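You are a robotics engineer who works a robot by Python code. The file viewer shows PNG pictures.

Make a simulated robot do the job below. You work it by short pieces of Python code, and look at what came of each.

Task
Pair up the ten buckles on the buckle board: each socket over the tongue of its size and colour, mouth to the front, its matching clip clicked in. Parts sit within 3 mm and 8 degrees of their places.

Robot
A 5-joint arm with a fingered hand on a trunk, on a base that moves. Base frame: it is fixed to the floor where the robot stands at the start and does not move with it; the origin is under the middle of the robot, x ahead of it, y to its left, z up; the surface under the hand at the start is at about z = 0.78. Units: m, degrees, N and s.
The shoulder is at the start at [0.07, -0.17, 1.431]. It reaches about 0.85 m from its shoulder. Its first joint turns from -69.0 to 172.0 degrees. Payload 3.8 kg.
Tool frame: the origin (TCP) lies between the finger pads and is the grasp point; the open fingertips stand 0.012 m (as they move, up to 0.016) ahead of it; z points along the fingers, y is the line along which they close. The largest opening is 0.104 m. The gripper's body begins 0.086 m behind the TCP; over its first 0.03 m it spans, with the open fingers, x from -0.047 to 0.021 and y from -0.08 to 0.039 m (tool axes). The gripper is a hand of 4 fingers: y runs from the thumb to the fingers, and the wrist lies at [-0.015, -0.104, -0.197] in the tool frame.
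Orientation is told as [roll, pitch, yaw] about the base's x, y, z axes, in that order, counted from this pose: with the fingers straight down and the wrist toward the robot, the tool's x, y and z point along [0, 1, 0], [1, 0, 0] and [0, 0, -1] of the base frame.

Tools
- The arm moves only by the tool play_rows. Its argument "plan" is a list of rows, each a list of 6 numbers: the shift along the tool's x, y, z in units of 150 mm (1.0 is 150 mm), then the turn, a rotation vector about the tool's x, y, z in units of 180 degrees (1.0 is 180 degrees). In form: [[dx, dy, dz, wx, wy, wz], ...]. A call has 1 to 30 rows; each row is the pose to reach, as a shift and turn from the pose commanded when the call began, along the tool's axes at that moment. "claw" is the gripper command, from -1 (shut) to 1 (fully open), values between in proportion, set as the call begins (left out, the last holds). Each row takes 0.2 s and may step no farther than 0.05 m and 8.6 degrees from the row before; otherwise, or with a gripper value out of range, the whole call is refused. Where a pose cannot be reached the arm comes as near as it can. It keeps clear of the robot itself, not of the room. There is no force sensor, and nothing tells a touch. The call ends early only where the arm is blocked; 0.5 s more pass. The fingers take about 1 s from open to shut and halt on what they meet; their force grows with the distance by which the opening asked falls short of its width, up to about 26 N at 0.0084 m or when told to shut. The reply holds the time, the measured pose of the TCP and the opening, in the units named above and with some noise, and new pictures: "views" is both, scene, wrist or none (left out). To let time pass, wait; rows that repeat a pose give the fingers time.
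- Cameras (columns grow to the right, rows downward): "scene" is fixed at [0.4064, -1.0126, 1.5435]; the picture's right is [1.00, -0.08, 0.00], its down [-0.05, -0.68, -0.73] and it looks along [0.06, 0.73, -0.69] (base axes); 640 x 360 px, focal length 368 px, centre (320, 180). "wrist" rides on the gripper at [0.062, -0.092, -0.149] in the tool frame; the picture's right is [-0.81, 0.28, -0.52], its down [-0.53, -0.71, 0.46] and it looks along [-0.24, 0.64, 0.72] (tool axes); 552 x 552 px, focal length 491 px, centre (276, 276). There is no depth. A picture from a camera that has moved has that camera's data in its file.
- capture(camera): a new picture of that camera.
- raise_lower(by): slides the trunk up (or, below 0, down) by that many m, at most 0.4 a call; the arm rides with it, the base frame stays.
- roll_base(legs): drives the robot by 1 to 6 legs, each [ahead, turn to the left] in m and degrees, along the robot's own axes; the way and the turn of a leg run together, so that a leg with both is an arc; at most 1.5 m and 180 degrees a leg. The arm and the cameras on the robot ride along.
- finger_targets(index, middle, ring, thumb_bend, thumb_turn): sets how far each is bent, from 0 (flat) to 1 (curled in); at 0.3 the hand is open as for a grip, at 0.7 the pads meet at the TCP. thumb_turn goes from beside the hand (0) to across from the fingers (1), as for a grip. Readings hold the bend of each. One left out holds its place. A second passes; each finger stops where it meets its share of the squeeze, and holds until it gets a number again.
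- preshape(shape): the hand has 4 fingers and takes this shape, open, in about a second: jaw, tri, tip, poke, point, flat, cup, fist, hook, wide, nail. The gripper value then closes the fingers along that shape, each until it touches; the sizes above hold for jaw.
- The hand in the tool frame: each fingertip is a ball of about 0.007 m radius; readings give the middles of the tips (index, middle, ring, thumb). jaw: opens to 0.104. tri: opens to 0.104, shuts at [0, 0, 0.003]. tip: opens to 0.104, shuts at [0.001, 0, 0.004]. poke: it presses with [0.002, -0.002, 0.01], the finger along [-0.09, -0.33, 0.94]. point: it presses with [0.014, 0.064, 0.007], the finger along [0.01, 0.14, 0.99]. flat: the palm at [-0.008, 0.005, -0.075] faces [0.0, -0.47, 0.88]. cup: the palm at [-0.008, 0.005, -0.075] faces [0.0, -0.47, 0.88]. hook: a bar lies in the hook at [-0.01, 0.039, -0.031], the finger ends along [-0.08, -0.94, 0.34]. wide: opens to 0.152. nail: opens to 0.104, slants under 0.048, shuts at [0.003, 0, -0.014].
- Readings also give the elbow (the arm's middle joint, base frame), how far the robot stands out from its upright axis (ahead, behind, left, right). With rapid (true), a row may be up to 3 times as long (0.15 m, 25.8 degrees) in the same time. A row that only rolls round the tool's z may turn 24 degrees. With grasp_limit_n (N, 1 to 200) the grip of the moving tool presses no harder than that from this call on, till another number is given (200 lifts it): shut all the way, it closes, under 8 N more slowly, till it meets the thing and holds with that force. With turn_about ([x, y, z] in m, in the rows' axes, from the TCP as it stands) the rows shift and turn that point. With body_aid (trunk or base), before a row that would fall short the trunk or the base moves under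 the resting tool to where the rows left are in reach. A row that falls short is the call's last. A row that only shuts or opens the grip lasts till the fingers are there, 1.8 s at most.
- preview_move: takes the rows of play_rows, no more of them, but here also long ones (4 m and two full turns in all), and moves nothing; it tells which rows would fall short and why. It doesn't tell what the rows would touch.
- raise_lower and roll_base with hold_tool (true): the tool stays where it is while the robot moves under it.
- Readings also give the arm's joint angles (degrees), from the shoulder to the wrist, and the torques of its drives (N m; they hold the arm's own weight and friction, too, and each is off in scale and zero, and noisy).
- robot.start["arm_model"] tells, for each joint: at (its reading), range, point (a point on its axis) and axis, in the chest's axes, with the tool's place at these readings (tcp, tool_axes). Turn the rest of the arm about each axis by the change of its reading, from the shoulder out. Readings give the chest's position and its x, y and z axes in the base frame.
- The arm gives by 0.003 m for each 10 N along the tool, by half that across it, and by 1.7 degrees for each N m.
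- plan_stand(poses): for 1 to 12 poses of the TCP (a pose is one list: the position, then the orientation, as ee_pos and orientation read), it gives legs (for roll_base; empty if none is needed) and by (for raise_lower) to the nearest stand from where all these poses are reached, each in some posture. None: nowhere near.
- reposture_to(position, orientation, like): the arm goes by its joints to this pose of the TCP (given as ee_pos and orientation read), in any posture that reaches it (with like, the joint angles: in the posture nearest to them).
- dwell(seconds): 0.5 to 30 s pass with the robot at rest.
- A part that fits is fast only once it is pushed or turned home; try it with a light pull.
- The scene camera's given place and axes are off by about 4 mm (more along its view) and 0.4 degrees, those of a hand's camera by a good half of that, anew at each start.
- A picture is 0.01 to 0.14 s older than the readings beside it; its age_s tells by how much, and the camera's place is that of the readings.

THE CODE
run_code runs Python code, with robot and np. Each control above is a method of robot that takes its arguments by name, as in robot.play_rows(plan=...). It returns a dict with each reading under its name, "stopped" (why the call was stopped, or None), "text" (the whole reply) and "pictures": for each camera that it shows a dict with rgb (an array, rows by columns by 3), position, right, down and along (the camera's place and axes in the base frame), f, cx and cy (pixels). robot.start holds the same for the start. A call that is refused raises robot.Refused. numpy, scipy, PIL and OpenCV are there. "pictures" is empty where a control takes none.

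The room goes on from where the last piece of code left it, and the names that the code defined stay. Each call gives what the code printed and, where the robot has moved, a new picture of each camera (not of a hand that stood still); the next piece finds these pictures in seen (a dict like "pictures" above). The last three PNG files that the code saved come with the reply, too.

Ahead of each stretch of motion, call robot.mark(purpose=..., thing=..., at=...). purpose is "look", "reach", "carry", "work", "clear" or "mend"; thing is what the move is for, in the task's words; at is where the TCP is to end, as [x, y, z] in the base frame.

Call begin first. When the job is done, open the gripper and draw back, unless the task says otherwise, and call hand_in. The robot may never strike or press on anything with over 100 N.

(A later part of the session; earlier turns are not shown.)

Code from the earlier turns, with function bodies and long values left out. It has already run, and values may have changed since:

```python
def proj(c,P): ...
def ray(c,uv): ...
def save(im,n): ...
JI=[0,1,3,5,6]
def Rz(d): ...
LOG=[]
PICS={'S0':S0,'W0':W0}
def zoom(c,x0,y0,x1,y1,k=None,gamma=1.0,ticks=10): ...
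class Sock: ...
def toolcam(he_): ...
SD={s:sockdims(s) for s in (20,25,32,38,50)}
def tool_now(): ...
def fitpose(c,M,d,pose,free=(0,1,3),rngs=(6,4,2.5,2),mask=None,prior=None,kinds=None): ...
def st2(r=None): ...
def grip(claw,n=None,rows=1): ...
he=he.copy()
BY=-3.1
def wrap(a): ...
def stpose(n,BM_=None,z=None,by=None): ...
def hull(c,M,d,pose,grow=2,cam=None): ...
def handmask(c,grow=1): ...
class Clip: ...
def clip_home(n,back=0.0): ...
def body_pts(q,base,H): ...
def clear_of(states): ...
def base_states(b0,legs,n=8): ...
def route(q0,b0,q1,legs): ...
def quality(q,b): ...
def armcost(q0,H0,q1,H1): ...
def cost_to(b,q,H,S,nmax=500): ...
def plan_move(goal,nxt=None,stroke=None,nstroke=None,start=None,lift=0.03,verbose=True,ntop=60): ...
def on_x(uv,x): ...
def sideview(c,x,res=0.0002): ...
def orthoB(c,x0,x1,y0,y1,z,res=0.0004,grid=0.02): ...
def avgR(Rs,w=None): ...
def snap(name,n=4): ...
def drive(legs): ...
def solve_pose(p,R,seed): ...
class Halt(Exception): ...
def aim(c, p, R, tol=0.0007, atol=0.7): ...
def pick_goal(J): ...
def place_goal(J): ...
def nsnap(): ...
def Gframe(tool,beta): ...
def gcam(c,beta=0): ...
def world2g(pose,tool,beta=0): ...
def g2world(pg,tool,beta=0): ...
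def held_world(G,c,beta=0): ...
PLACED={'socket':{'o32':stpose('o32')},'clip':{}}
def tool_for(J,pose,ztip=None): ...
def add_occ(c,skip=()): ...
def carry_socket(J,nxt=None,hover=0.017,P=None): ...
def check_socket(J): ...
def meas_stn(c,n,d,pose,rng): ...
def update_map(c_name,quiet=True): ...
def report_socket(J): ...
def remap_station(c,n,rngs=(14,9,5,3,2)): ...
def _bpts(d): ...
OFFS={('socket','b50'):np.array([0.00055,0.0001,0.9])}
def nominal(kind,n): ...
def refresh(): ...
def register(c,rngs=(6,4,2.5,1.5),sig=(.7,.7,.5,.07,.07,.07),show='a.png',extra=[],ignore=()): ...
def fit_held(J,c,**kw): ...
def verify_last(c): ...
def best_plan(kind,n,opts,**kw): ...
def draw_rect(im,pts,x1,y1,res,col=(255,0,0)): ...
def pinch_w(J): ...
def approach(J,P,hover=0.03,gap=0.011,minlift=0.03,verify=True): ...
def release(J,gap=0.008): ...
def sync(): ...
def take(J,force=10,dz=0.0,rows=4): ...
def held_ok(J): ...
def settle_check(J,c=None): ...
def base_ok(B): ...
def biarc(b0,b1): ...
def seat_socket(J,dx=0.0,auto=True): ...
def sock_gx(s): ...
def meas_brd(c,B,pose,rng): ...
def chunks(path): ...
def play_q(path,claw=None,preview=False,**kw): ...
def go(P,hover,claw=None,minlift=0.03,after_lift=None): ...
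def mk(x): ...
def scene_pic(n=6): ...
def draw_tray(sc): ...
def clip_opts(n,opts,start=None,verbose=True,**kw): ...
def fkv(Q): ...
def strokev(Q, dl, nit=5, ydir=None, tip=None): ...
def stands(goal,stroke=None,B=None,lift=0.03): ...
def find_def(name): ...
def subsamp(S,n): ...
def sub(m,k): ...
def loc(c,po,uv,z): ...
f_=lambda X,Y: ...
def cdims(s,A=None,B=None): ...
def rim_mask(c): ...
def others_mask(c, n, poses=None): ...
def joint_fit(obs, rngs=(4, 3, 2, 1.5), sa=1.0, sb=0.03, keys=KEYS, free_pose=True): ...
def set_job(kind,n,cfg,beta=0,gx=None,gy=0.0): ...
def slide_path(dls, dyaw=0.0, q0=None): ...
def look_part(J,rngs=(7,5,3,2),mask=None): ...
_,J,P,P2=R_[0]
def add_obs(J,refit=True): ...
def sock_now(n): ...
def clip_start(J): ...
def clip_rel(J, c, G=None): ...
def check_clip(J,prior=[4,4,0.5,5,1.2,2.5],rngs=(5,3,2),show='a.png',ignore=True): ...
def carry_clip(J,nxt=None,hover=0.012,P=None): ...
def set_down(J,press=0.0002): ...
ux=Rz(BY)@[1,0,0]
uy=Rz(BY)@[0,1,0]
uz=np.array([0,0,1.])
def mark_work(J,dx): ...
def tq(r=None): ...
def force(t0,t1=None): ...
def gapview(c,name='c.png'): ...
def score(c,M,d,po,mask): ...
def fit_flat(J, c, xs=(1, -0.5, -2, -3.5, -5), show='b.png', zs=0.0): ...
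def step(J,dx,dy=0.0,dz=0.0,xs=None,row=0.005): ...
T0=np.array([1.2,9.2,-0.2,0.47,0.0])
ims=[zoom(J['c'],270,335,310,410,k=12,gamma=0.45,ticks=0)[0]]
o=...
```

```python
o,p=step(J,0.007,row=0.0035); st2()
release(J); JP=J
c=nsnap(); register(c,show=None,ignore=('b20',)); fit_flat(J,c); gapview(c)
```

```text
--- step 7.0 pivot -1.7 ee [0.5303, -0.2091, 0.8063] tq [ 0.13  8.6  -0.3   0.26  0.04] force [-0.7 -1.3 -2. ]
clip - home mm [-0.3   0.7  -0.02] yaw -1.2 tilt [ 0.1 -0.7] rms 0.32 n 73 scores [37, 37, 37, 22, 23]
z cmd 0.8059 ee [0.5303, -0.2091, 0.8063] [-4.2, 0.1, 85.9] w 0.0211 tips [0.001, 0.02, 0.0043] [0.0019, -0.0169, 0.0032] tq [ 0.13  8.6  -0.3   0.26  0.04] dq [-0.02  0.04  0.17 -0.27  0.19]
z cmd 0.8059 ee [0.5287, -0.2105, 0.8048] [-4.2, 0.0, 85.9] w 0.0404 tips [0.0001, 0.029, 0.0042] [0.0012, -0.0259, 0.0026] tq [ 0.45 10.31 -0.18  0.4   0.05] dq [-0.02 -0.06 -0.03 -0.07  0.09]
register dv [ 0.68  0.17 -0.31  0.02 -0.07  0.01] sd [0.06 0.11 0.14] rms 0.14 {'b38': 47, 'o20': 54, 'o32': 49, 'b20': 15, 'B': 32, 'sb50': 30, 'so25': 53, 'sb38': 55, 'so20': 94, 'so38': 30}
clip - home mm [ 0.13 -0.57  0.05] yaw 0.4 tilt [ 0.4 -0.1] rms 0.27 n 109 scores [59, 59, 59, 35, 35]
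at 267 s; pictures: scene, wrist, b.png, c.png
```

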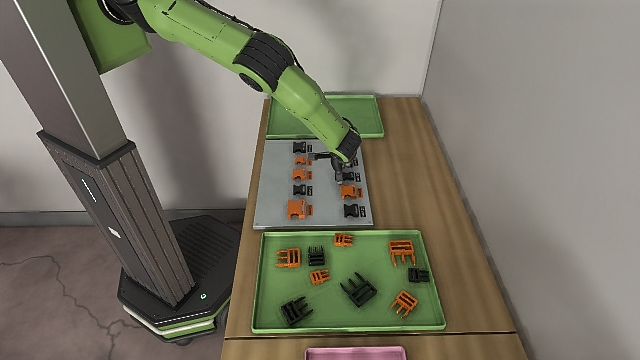

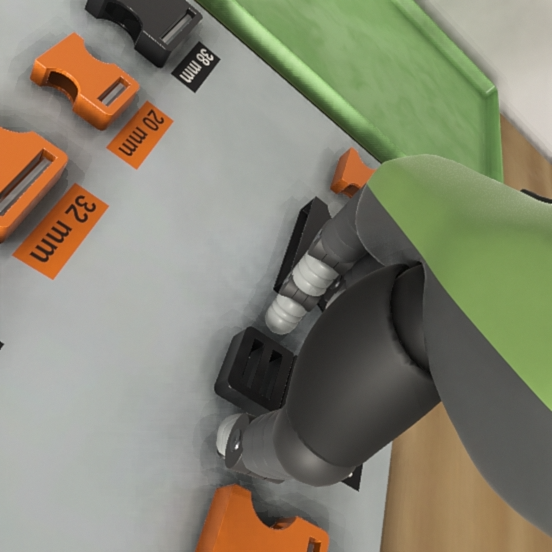

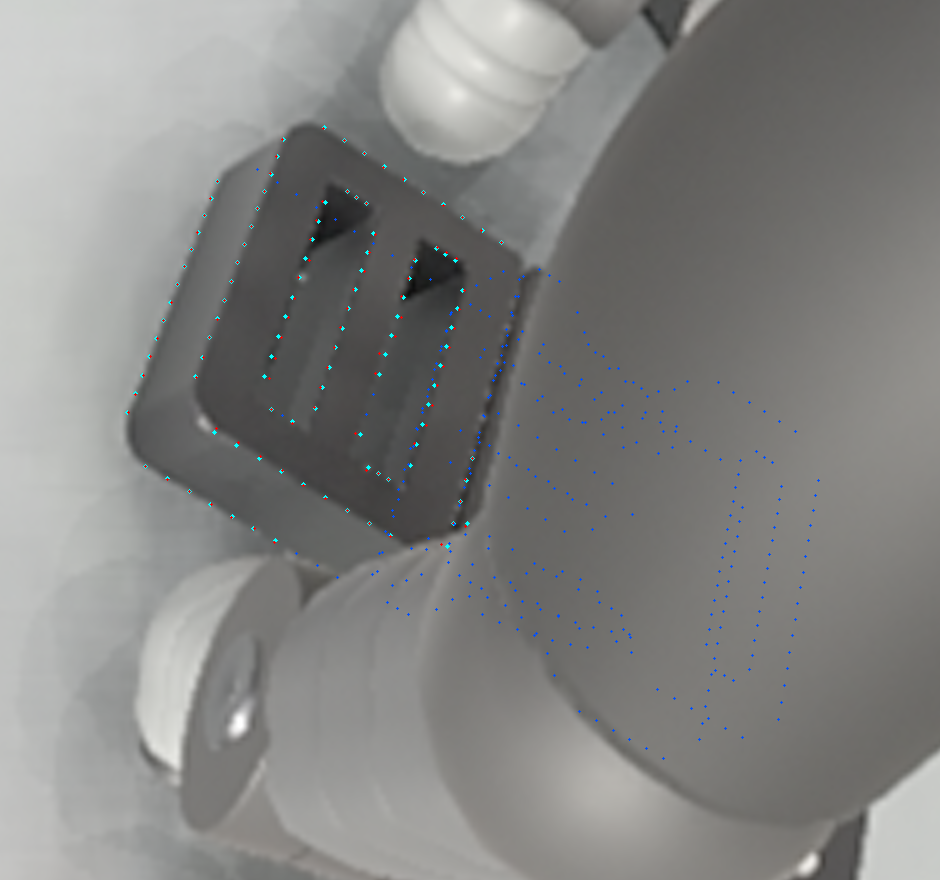

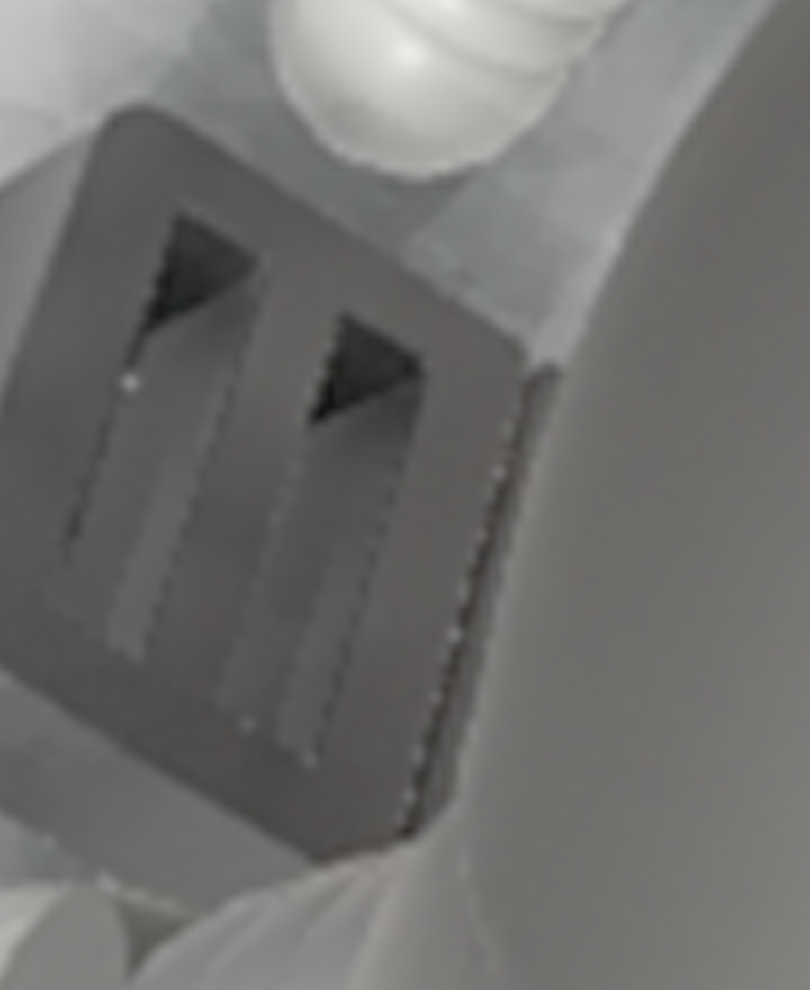

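```python
mark_work(J,-0.006)
r=grip(-1,10,rows=4); st2(); T0=tq()*0.5+0.5*np.array([0.45,9.5,-0.18,0.42,0.03])
o,p=step(J,-0.0065,row=0.0035); st2()
```

```text
z cmd 0.8059 ee [0.5288, -0.2103, 0.8051] [-4.3, 0.0, 85.9] w 0.0263 tips [0.0013, 0.021, 0.0038] [0.0006, -0.0171, 0.0032] tq [ 0.72  9.76 -0.6   0.38  0.08] dq [ 0.08  0.04 -0.03 -0.07  0.09]
--- step -6.5 pivot 1.6 ee [0.5269, -0.2117, 0.8048] tq [-2.    8.05  1.97  1.44  0.26] force [-6.5 -0.1 -2.2]
clip - home mm [-0.78 -0.05  0.01] yaw 0.7 tilt [ 0.5 -0.6] rms 0.29 n 76 scores [38, 39, 39, 24, 22]
z cmd 0.8059 ee [0.5269, -0.2117, 0.8048] [-3.0, 0.0, 85.8] w 0.0257 tips [0.0003, 0.0217, 0.0038] [-0.0005, -0.0174, 0.0032] tq [-2.    8.05  1.97  1.44  0.26] dq [ 0.26 -0.01 -0.27 -0.15 -0.01]
at 269 s; pictures: scene, wrist, b.png
```

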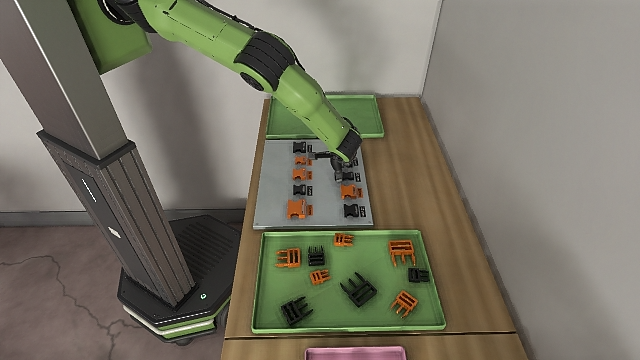

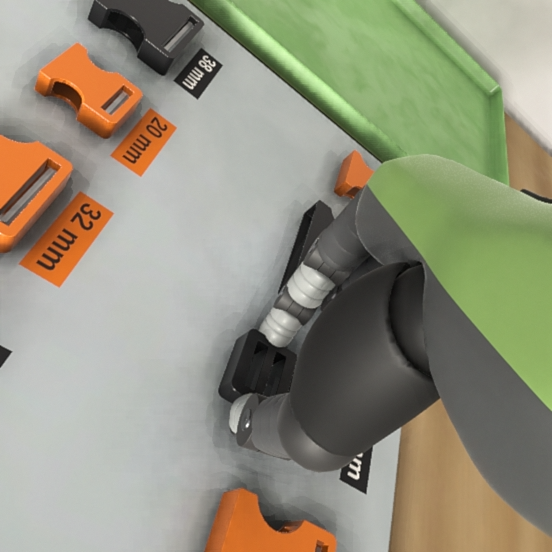

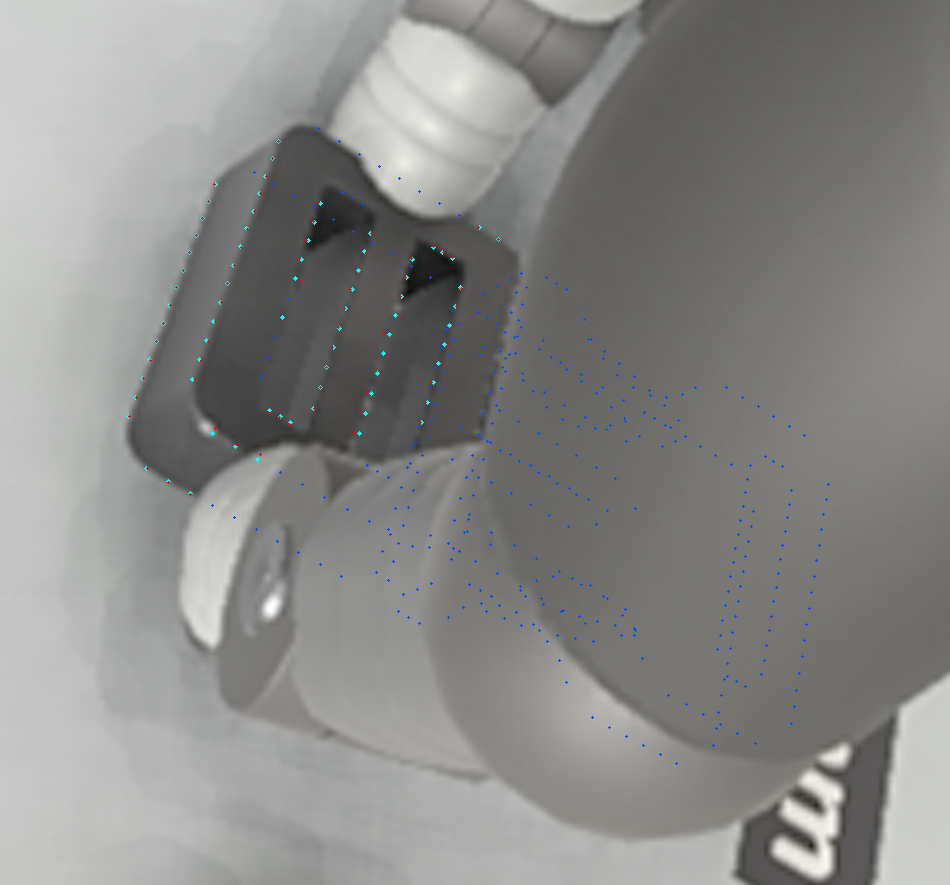

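```python
Q,db=slide_path([ux*0.003,ux*0.0058]); r=play_q(Q); print(force(T0))
release(J); JP=J
c=nsnap(); register(c,show=None,ignore=('b20',)); fit_flat(J,c)
# index finger's centre line in the tool frame at a 66 mm opening
cc=toolcam(he)
for nm,uv,xt in [('tip',(288,299),0.0),('dip',(303,277),0.001),('mid',(318,262),0.002),('pip',(330,245),0.003),('prox',(350,222),0.004)]:
    dr=ray(cc,np.array(uv,float)); t=(xt-cc['position'][0])/dr[0]; print(nm,np.round((cc['position']+dr*t)*1000,1))
print(PICS['V73']['st']['fingertips'],proj(cc,np.array(PICS['V73']['st']['fingertips'][0])))
```

```text
[ 1.8  0.8 -2.2]
z cmd 0.8059 ee [0.5293, -0.21, 0.8041] [-4.0, -0.1, 85.8] w 0.0358 tips [0.0, 0.0239, 0.0037] [-0.0006, -0.0252, 0.0027] tq [ 0.42  9.64 -0.11  0.44  0.02] dq [0.06 0.   0.05 0.04 0.17]
register dv [ 0.15  0.24 -0.26 -0.01 -0.07  0.01] sd [0.06 0.11 0.13] rms 0.14 {'b38': 47, 'o20': 51, 'o32': 49, 'b20': 17, 'B': 31, 'sb50': 30, 'so25': 52, 'sb38': 55, 'so20': 94, 'so38': 30}
clip - home mm [-1.08  0.15  0.07] yaw 0.0 tilt [0.4 0. ] rms 0.35 n 104 scores [53, 53, 53, 21, 31]
tip [ 0.  39.7  2.3]
dip [ 1.  45.6 -8.5]
mid [  2.   45.4 -21.1]
pip [  3.   48.6 -29.6]
prox [  4.   50.8 -43.1]
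[[-0.0007, 0.0396, 0.0038], [-0.0093, -0.0035, -0.0483], [-0.0249, -0.0068, -0.0545], [-0.0002, -0.0409, 0.0031]] [287.3752 301.4866]
at 271 s; pictures: scene, wrist, b.png
```

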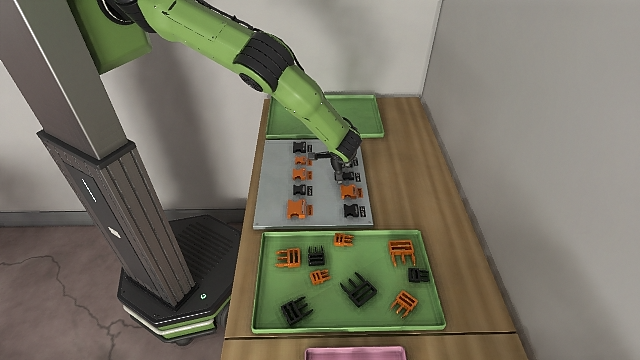

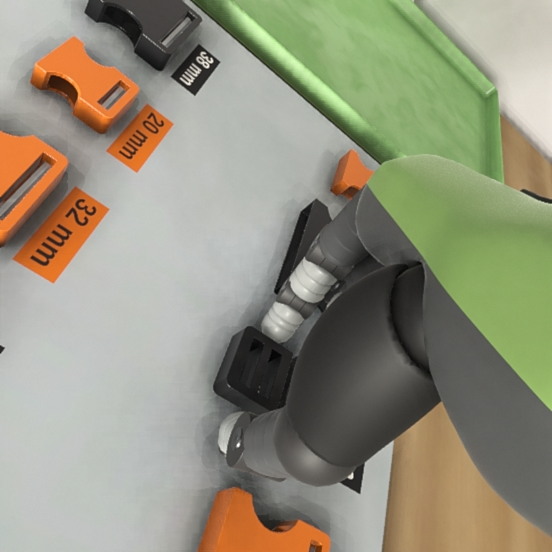

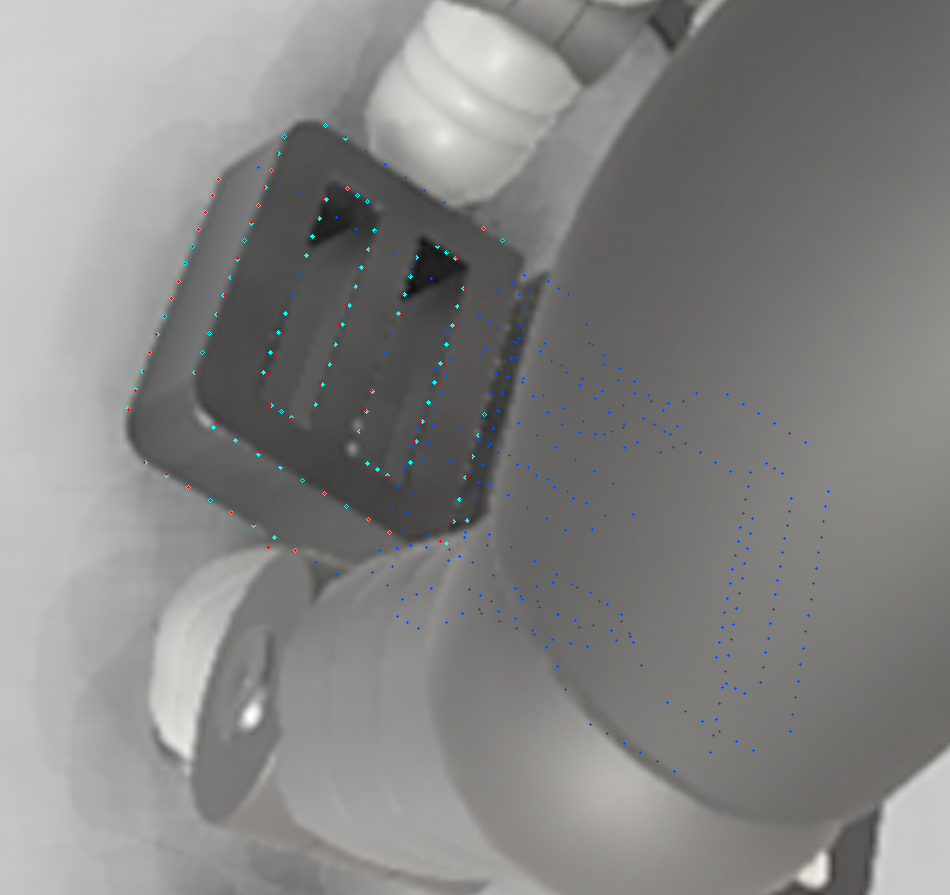

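```python
for tag,r in LOG[-5:]: print(tag,r['clock'],r['ee_pos'],r['orientation'],r['gripper_width'],np.array(r['joint torques'])[JI])
mark_work(J,-0.012)
Q,db=slide_path([-ux*0.003,-ux*0.006]); r=play_q(Q)
r=grip(-1,12,rows=3); st2(); T0=tq()
c=nsnap(); register(c,show=None,ignore=('b20',)); fit_flat(J,c,show='a.png')
o,p=step(J,-0.005,row=0.0025,xs=(1,-0.5,-2,-3.5,-5,-6.5)); st2()
```

```text
rows 267.1 [0.5287, -0.2105, 0.8048] [-4.2, 0.0, 85.9] 0.0404 [ 0.45 10.31 -0.18  0.4   0.05]
rows 268.5 [0.5288, -0.2103, 0.8051] [-4.3, 0.0, 85.9] 0.0263 [ 0.72  9.76 -0.6   0.38  0.08]
rows 269.2 [0.5269, -0.2117, 0.8048] [-3.0, 0.0, 85.8] 0.0257 [-2.    8.05  1.97  1.44  0.26]
rows 270.1 [0.5293, -0.2101, 0.8044] [-4.0, -0.2, 85.8] 0.0253 [ 0.74  9.59 -0.7   0.13 -0.07]
rows 271.4 [0.5293, -0.21, 0.8041] [-4.0, -0.1, 85.8] 0.0358 [ 0.42  9.64 -0.11  0.44  0.02]
z cmd 0.8059 ee [0.5227, -0.2106, 0.8042] [-2.5, -0.2, 85.9] w 0.0229 tips [-0.0005, 0.019, 0.004] [0.0001, -0.0194, 0.0029] tq [ 0.6   9.24 -0.09  0.49  0.03] dq [ 0.18 -0.12 -0.07  0.13  0.05]
register dv [ 0.42  0.07 -0.37 -0.   -0.05  0.02] sd [0.05 0.09 0.11] rms 0.15 {'b38': 46, 'o20': 51, 'o32': 49, 'b25': 9, 'b20': 32, 'B': 34, 'sb50': 18, 'so25': 40, 'sb38': 67, 'so20': 93, 'so38': 28}
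clip - home mm [-1.2  -1.21 -0.06] yaw 1.5 tilt [ 0.4 -0.4] rms 0.33 n 63 scores [6, 33, 33, 13, 17]
--- step -5.0 pivot 1.2 ee [0.5177, -0.2106, 0.8048] tq [-0.31  9.39  0.1   0.46 -0.01] force [-0.1  0.1 -1.7]
clip - home mm [-5.93 -1.17 -0.03] yaw 1.7 tilt [0.4 0.3] rms 0.32 n 59 scores [11, 16, 16, 0, 33, 33]
z cmd 0.8059 ee [0.5177, -0.2106, 0.8048] [-1.5, -0.3, 86.0] w 0.0229 tips [-0.0005, 0.019, 0.004] [0.0001, -0.0194, 0.0029] tq [-0.31  9.39  0.1   0.46 -0.01] dq [ 0.28 -0.26  0.03 -0.03 -0.15]
at 275 s; pictures: scene, wrist, a.png, b.png
```

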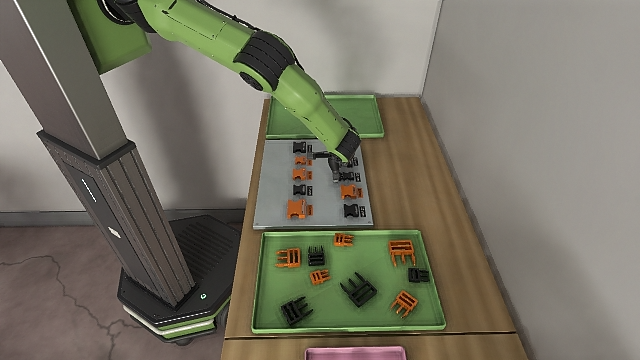

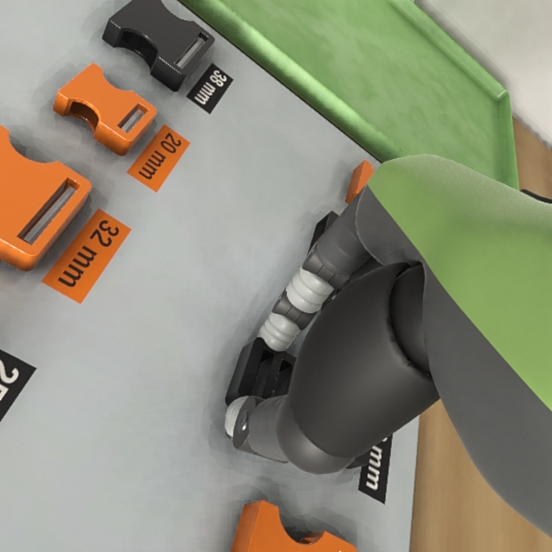

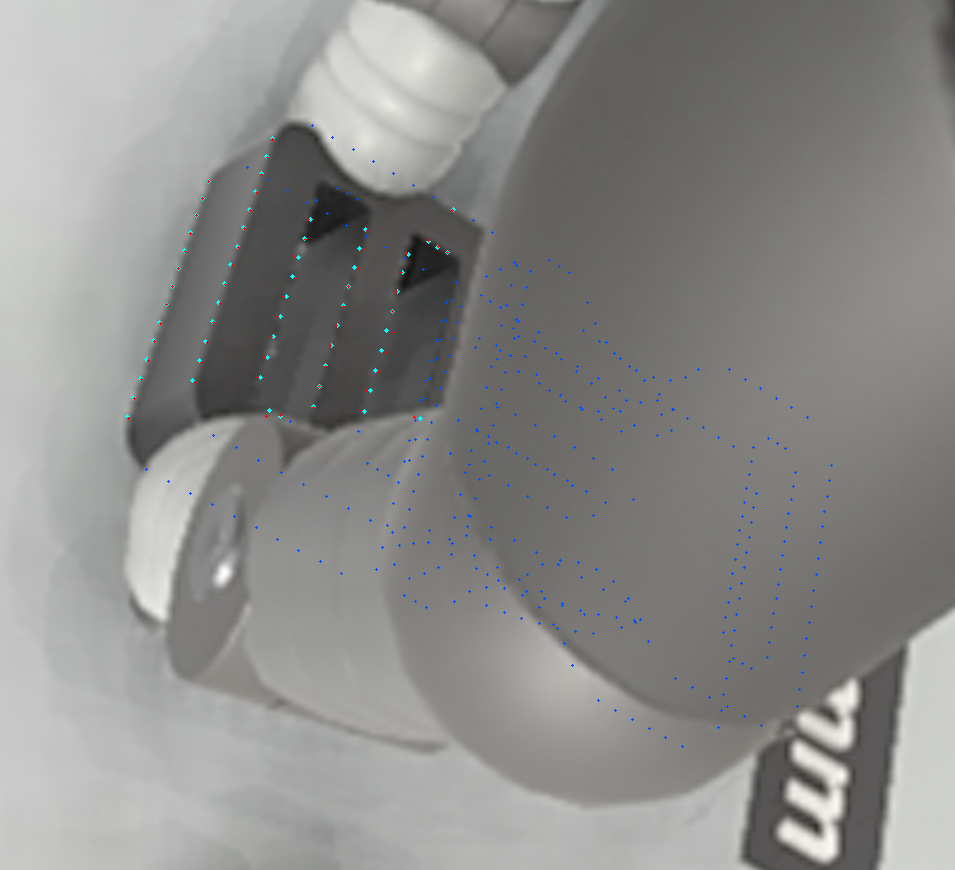

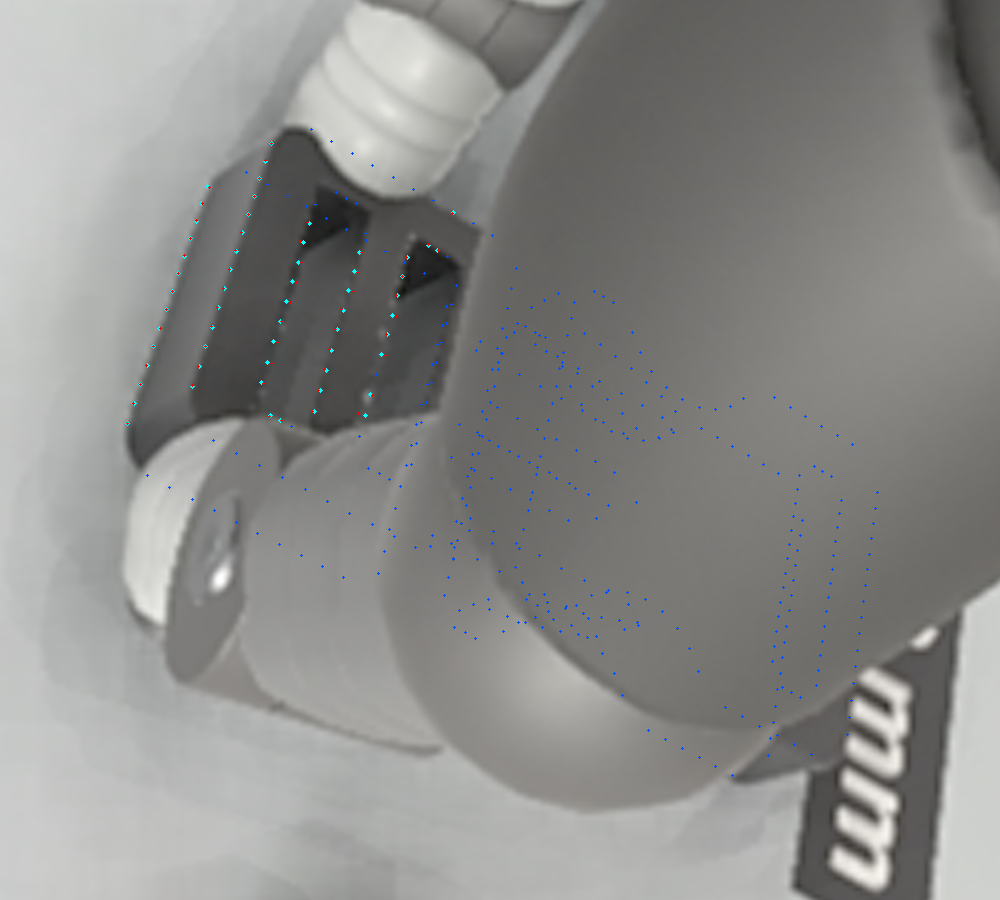

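```python
PLACED['clip'].pop('b20',None)
p=tool_now()[0]; robot.mark(purpose='mend',thing=J['name'],at=[float(x) for x in p+ux*0.005])
xs=[-0.004,-0.010,-0.015,-0.016,-0.014,-0.009,-0.003,0.002,0.006,0.010,0.013,0.0155,0.017]
Q,db=slide_path([ux*x+uy*0.001*min(1,(i+1)/3) for i,x in enumerate(xs)]); r=play_q(Q,claw=-1,grasp_limit_n=200); st2()
T0=np.array([0.6,9.3,-0.1,0.45,0.02]); print(force(T0))
c=nsnap(); register(c,show=None,ignore=('b20',)); fit_flat(J,c,show='a.png')
o,p=step(J,-0.0135,xs=(1,-0.5,-2,-3.5,-5,-6.5)); st2()
```

```text
z cmd 0.8059 ee [0.5292, -0.2083, 0.8058] [-5.1, -0.1, 86.0] w 0.0204 tips [0.0021, 0.0182, 0.0036] [0.0042, -0.0181, 0.003] tq [ 3.24 12.78 -4.81 -1.87 -0.38] dq [-0.13 -0.18  0.59 -0.11  0.04]
[11.9 -1.8  1.8]
register dv [ 0.24  0.02  0.06 -0.01 -0.08  0.02] sd [0.06 0.09 0.11] rms 0.14 {'b38': 48, 'o20': 54, 'o32': 50, 'b20': 27, 'B': 31, 'sb50': 27, 'so25': 50, 'sb38': 52, 'so20': 93, 'so38': 29}
clip - home mm [0.97 1.03 0.1 ] yaw -1.2 tilt [-0.5 -0.1] rms 0.36 n 64 scores [30, 30, 20, 23, 23]
--- step -13.5 pivot 3.3 ee [0.5232, -0.2099, 0.8048] tq [-0.57  9.31  1.07  1.06  0.19] force [-3.5 -0.4  1.3]
clip - home mm [-0.72 -0.06 -0.05] yaw -0.1 tilt [-0.4  0.1] rms 0.46 n 62 scores [34, 34, 33, 20, 21, 17]
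z cmd 0.8059 ee [0.5232, -0.2099, 0.8048] [-2.5, -0.2, 86.0] w 0.0196 tips [0.0003, 0.0187, 0.0036] [-0.0003, -0.019, 0.0028] tq [-0.57  9.31  1.07  1.06  0.19] dq [ 0.19 -0.03 -0.1   0.03 -0.11]
at 279 s; pictures: scene, wrist, a.png, b.png
```

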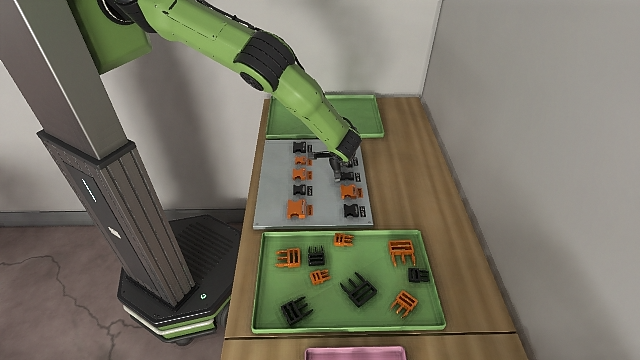

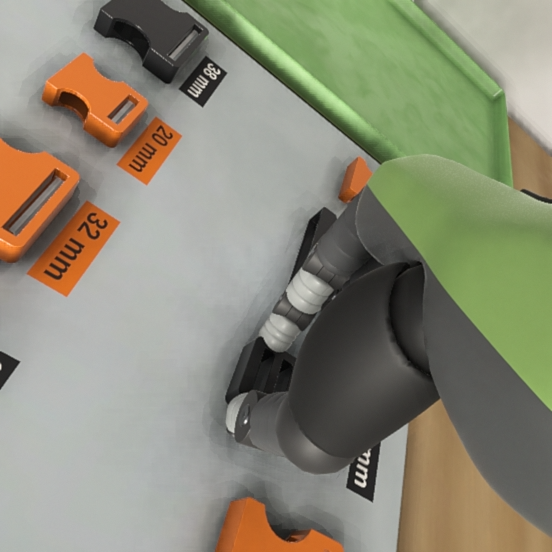

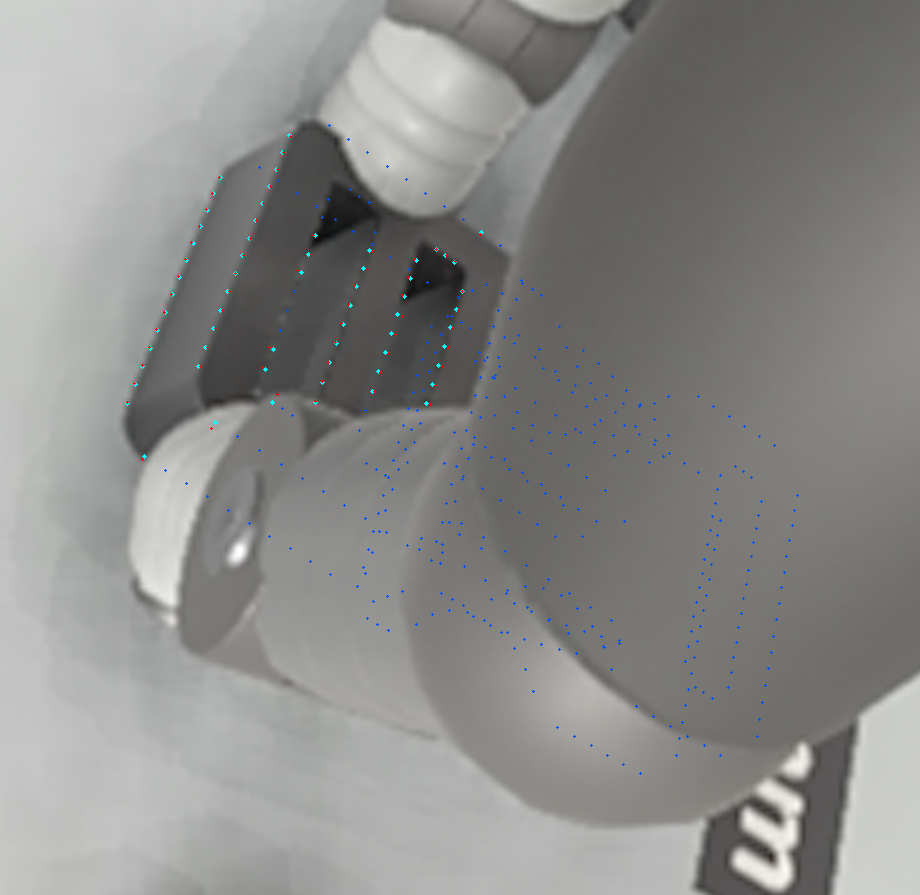

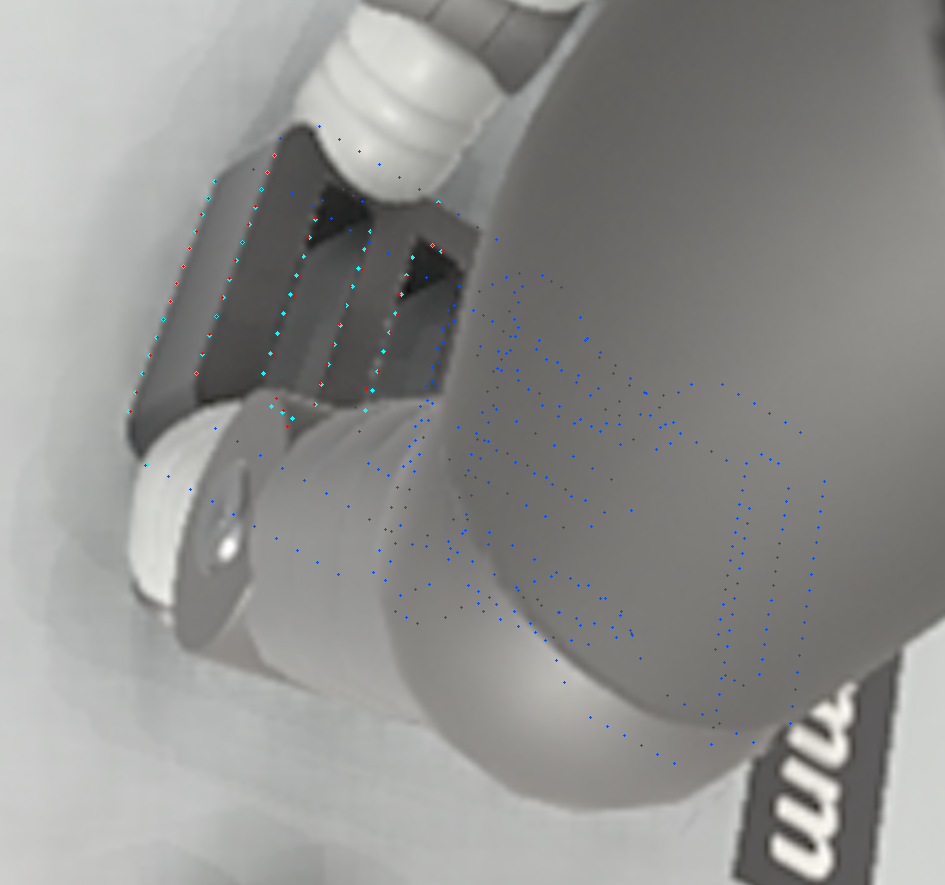

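```python
o,p=step(J,0.0065,row=0.0035); st2()
release(J); JP=J
c=nsnap(); register(c,show=None,ignore=('b20',)); fit_flat(J,c); gapview(c)
```

```text
--- step 6.5 pivot -1.6 ee [0.5252, -0.2093, 0.8051] tq [ 1.85 10.32 -2.05 -0.45 -0.14] force [ 4.7 -0.8  0.9]
clip - home mm [0.59 0.15 0.03] yaw -0.3 tilt [-0.4 -0.2] rms 0.27 n 62 scores [32, 32, 16, 20, 16]
z cmd 0.8059 ee [0.5252, -0.2093, 0.8051] [-3.7, -0.3, 86.0] w 0.0198 tips [0.0005, 0.0179, 0.0041] [0.0005, -0.0185, 0.0026] tq [ 1.85 10.32 -2.05 -0.45 -0.14] dq [ 0.02 -0.09  0.05  0.31  0.08]
z cmd 0.8059 ee [0.528, -0.2093, 0.8042] [-3.8, -0.2, 85.9] w 0.036 tips [-0.0006, 0.0259, 0.0035] [-0.0005, -0.0258, 0.0032] tq [0.26 9.69 0.   0.47 0.01] dq [ 0.12  0.01 -0.05  0.11  0.08]
register dv [-0.07  0.1  -0.24  0.01 -0.03  0.01] sd [0.06 0.1  0.13] rms 0.14 {'b38': 48, 'o20': 52, 'o32': 50, 'b20': 20, 'B': 32, 'sb50': 28, 'so25': 48, 'sb38': 55, 'so20': 94, 'so38': 29}
clip - home mm [ 0.2  -0.3   0.07] yaw 0.0 tilt [ 0.2 -0.2] rms 0.26 n 98 scores [56, 56, 28, 37, 38]
at 281 s; pictures: scene, wrist, b.png, c.png
```

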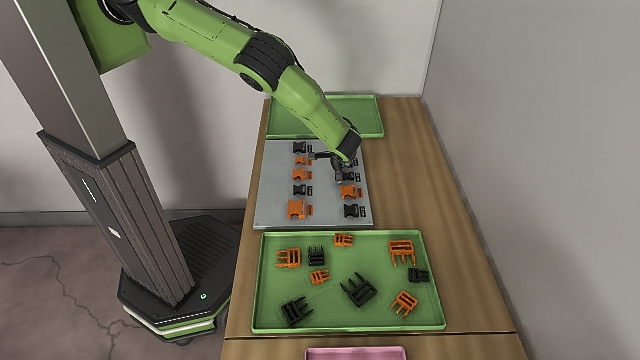

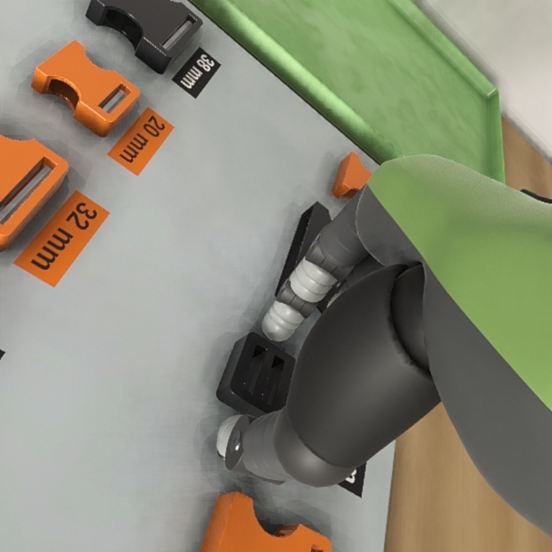

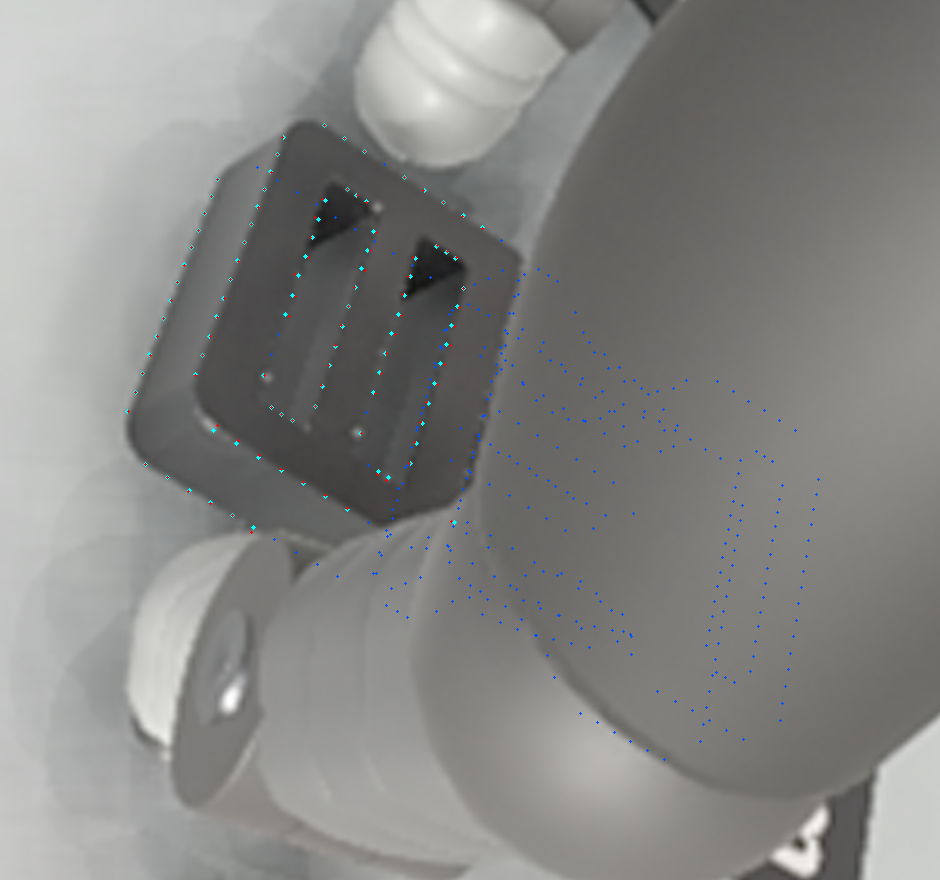

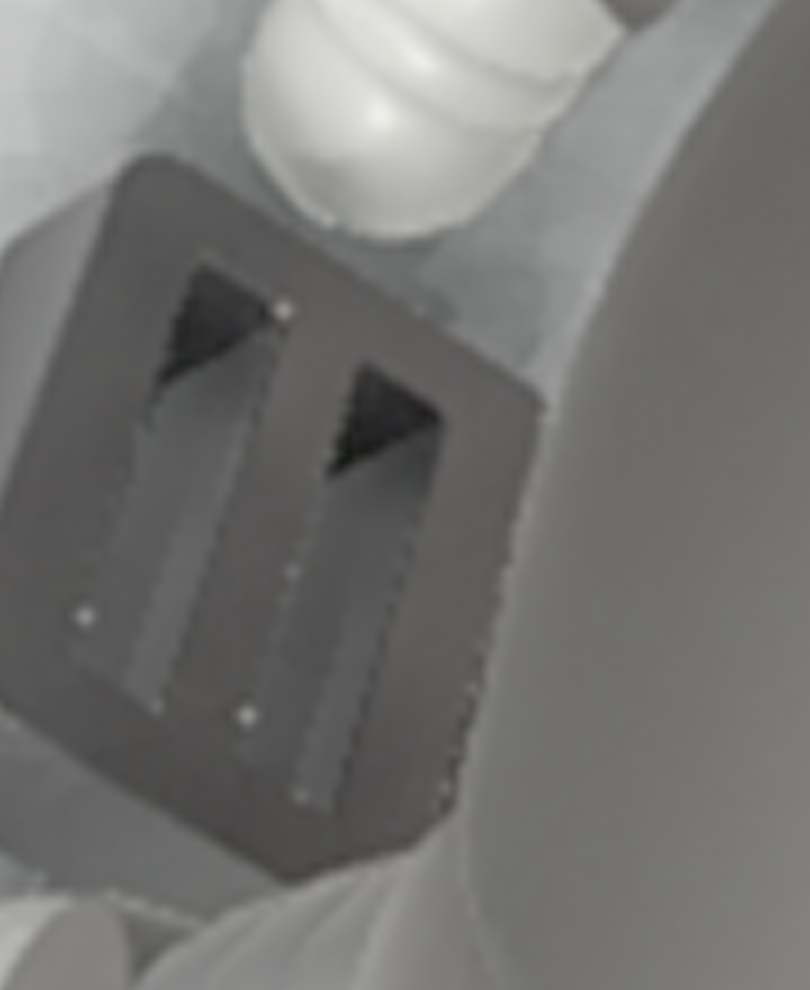

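```python
R_=clip_opts('o50',[('N',0),('N',10),('N',20),('N',-20),('N',-10)])
for tot,Jx,Px,P2 in R_:
    Rg=Px['goal'][1]; yh=Rg[:,1]; Rb=Rz(Px['base'][2])
    Q2,db,e=strokev(Px['q'][None],((-0.009*yh-0.0075*uz)@Rb)[None],nit=10); Q3,db3,e3=strokev(P2['q'][None],(ux*0.05@Rz(P2['base'][2]))[None],nit=10)
    print(Jx['beta'],'scoop pivot',db,e,'stroke pivot',db3,np.round(Q3-P2['q'],1))
```

```text
o50 N 0 total 10.2 | legs [] base [-0.09 -0.09 54.58] q [-61.  78.  34.  25. 127.] H 1.20/1.31 base | legs [[-0.16, 0.0]] base [-0.18 -0.23 54.58] q [-63.  75.  88.  22.  48.] H 1.32/1.36
o50 N 10 total 12.1 | legs [] base [-0.09 -0.09 54.58] q [-54.  76.  21.  43. 128.] H 1.16/1.31 base | legs [[-0.26, 10.0]] base [-0.21 -0.31 64.58] q [-62.  78.  80.  31.  64.] H 1.31/1.34
o50 N 20 total 13.5 | legs [[-0.01, 25.0], [-0.25, -0.39]] base [-0.13 -0.34 79.19] q [-42.  60.  14.  36. 134.] H 1.25/1.31 base | legs [[0.0, -25.0]] base [-0.13 -0.34 54.19] q [-62.  93. 100.  23.  76.] H 1.25/1.31
o50 N -20 total 14.5 | legs [[-0.25, 35.0], [0.0, -49.11]] base [-0.16 -0.32 40.47] q [ 36.  39.  36. -49.  19.] H 1.26/1.32 base | legs [] base [-0.16 -0.32 40.47] q [-50.  92. 129. -24.  44.] H 1.20/1.31
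o50 N -10 total 12.2 | legs [[0.07, -10.0], [-0.0, 19.09]] base [-0.04 -0.04 63.67] q [-58.  63.  23.  24. 115.] H 1.24/1.32 base | legs [] base [-0.04 -0.04 63.67] q [-61.  35.  52.  49.  10.] H 1.42/1.46
0 scoop pivot [2.7831] [0.] stroke pivot [-8.6959] [[ 4.8 -1.8 -4.2 -2.  -5.6]]
10 scoop pivot [2.1886] [0.] stroke pivot [-8.7528] [[ 3.3 -0.6 -4.1 -2.8 -4.8]]
-10 scoop pivot [2.1786] [0.] stroke pivot [-3.1276] [[ 4.9  2.6 -7.9  3.5  1.1]]
20 scoop pivot [2.2037] [0.] stroke pivot [-6.6504] [[ 2.1  0.8 -4.8 -0.2 -2.3]]
-20 scoop pivot [-0.3666] [0.] stroke pivot [10.6257] [[ -1.4  13.4 -15.2  21.7  18.8]]
at 281 s; pictures: none, as the robot has not moved
```

```python
DBMAX=4.5
R_=clip_opts('o50',[('N',0),('N',-5),('N',-10),('N',-15),('N',5)])
```

```text
o50 N 0 total 11.0 | legs [] base [-0.09 -0.09 54.58] q [-61.  78.  34.  25. 127.] H 1.20/1.31 base | legs [[-0.02, 27.5]] base [-0.09 -0.11 82.08] q [-58.  30.  36.  59.  26.] H 1.42/1.45
o50 N -5 total 13.0 | legs [[0.08, 15.0], [-0.12, -0.4]] base [-0.09 -0.13 69.17] q [-61.  65.  26.  23. 125.] H 1.23/1.32 base | legs [] base [-0.09 -0.13 69.17] q [-61.  39.  62.  38.  22.] H 1.42/1.45
o50 N -10 total 12.2 | legs [[0.07, -10.0], [-0.0, 19.09]] base [-0.04 -0.04 63.67] q [-58.  63.  23.  24. 115.] H 1.24/1.32 base | legs [] base [-0.04 -0.04 63.67] q [-61.  35.  52.  49.  10.] H 1.42/1.46
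o50 N -15 total 12.0 | legs [[0.08, 2.5], [0.01, 2.59]] base [-0.04 -0.02 59.66] q [-63.  67.  32.  15. 114.] H 1.23/1.32 base | legs [] base [-0.04 -0.02 59.66] q [-58.  34.  49.  50.   4.] H 1.43/1.47
o50 N 5 total 12.0 | legs [[-0.0, 37.5], [-0.21, -13.84]] base [-0.1  -0.3  78.23] q [-54.  60.  35.  13. 131.] H 1.30/1.34 base | legs [] base [-0.1  -0.3  78.23] q [-62.  47.  82.  21.  42.] H 1.40/1.44
at 281 s; pictures: none, as the robot has not moved
```

```python
def verify_last(c):
    J=JP; kind,n=J['kind'],J['n']
    register(c,show=None,ignore=(n,)); mk_=handmask(c)
    o,po=fit_flat(J,c,show=None)
    sm=mk_|hull(c,Clip,J['d'],po)
    ps,m=fitpose(c,Sock,SD[J['s']],PLACED['socket'][n],rngs=(4,3,2),mask=sm); os_=Rz(-BY)@(ps[:3]-stpose(n)[:3])*1000
    print('CHECK',J['name'],'socket off',np.round(os_,2),'deg %.1f rms %.2f n %d'%(wrap(ps[3]-BY),m['rms'],m['n']))
    OFFS['clip',n]=np.array([o[0]/1000,o[1]/1000,wrap(po[3]-BY)]); refresh()
    uv=proj(c,clip_home(n)[:3]+[0,0,0.008]).astype(int); h=int(J['d']['W']*491/0.2*0.75)+25
    save(zoom(c,max(uv[0]-h,0),max(uv[1]-h,0),min(uv[0]+h,552),min(uv[1]+h,552),gamma=0.55,ticks=0)[0],'c.png')
_,J,P,P2=R_[0]
c=approach(J,P,minlift=0.035)
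```

```text
register dv [ 0.51  0.55 -0.52  0.   -0.05  0.06] sd [0.08 0.1  0.16] rms 0.15 {'b38': 48, 'o20': 55, 'o32': 46, 'b20': 20, 'B': 36, 'sb50': 47, 'so25': 53, 'sb38': 92, 'so20': 93, 'so38': 30}
clip - home mm [ 0.33 -0.29  0.11] yaw 0.0 tilt [ 0.2 -1. ] rms 0.38 n 125 scores [71, 71, 71, 46, 50]
CHECK black 20 mm clip socket off [0.28 0.11 0.  ] deg 1.1 rms nan n 0
z cmd 0.8267 ee [0.6551, -0.4802, 0.8268] [0.0, -0.1, -2.3] w 0.0692 tips [-0.0002, 0.0408, 0.0042] [-0.0008, -0.0423, 0.0035] tq [-2.37 10.1  -2.82 -0.28 -0.01] dq [ 0.13  0.06 -0.03 -0.07 -0.18]
fit [  0.6533  -0.4938   0.7858 -92.3424] moved mm [-0.7686  0.1858] deg -0.0 rms 0.60 n 126 [0.0686 0.05   0.1646]
at 287 s; pictures: scene, wrist, c.png, a.png
```

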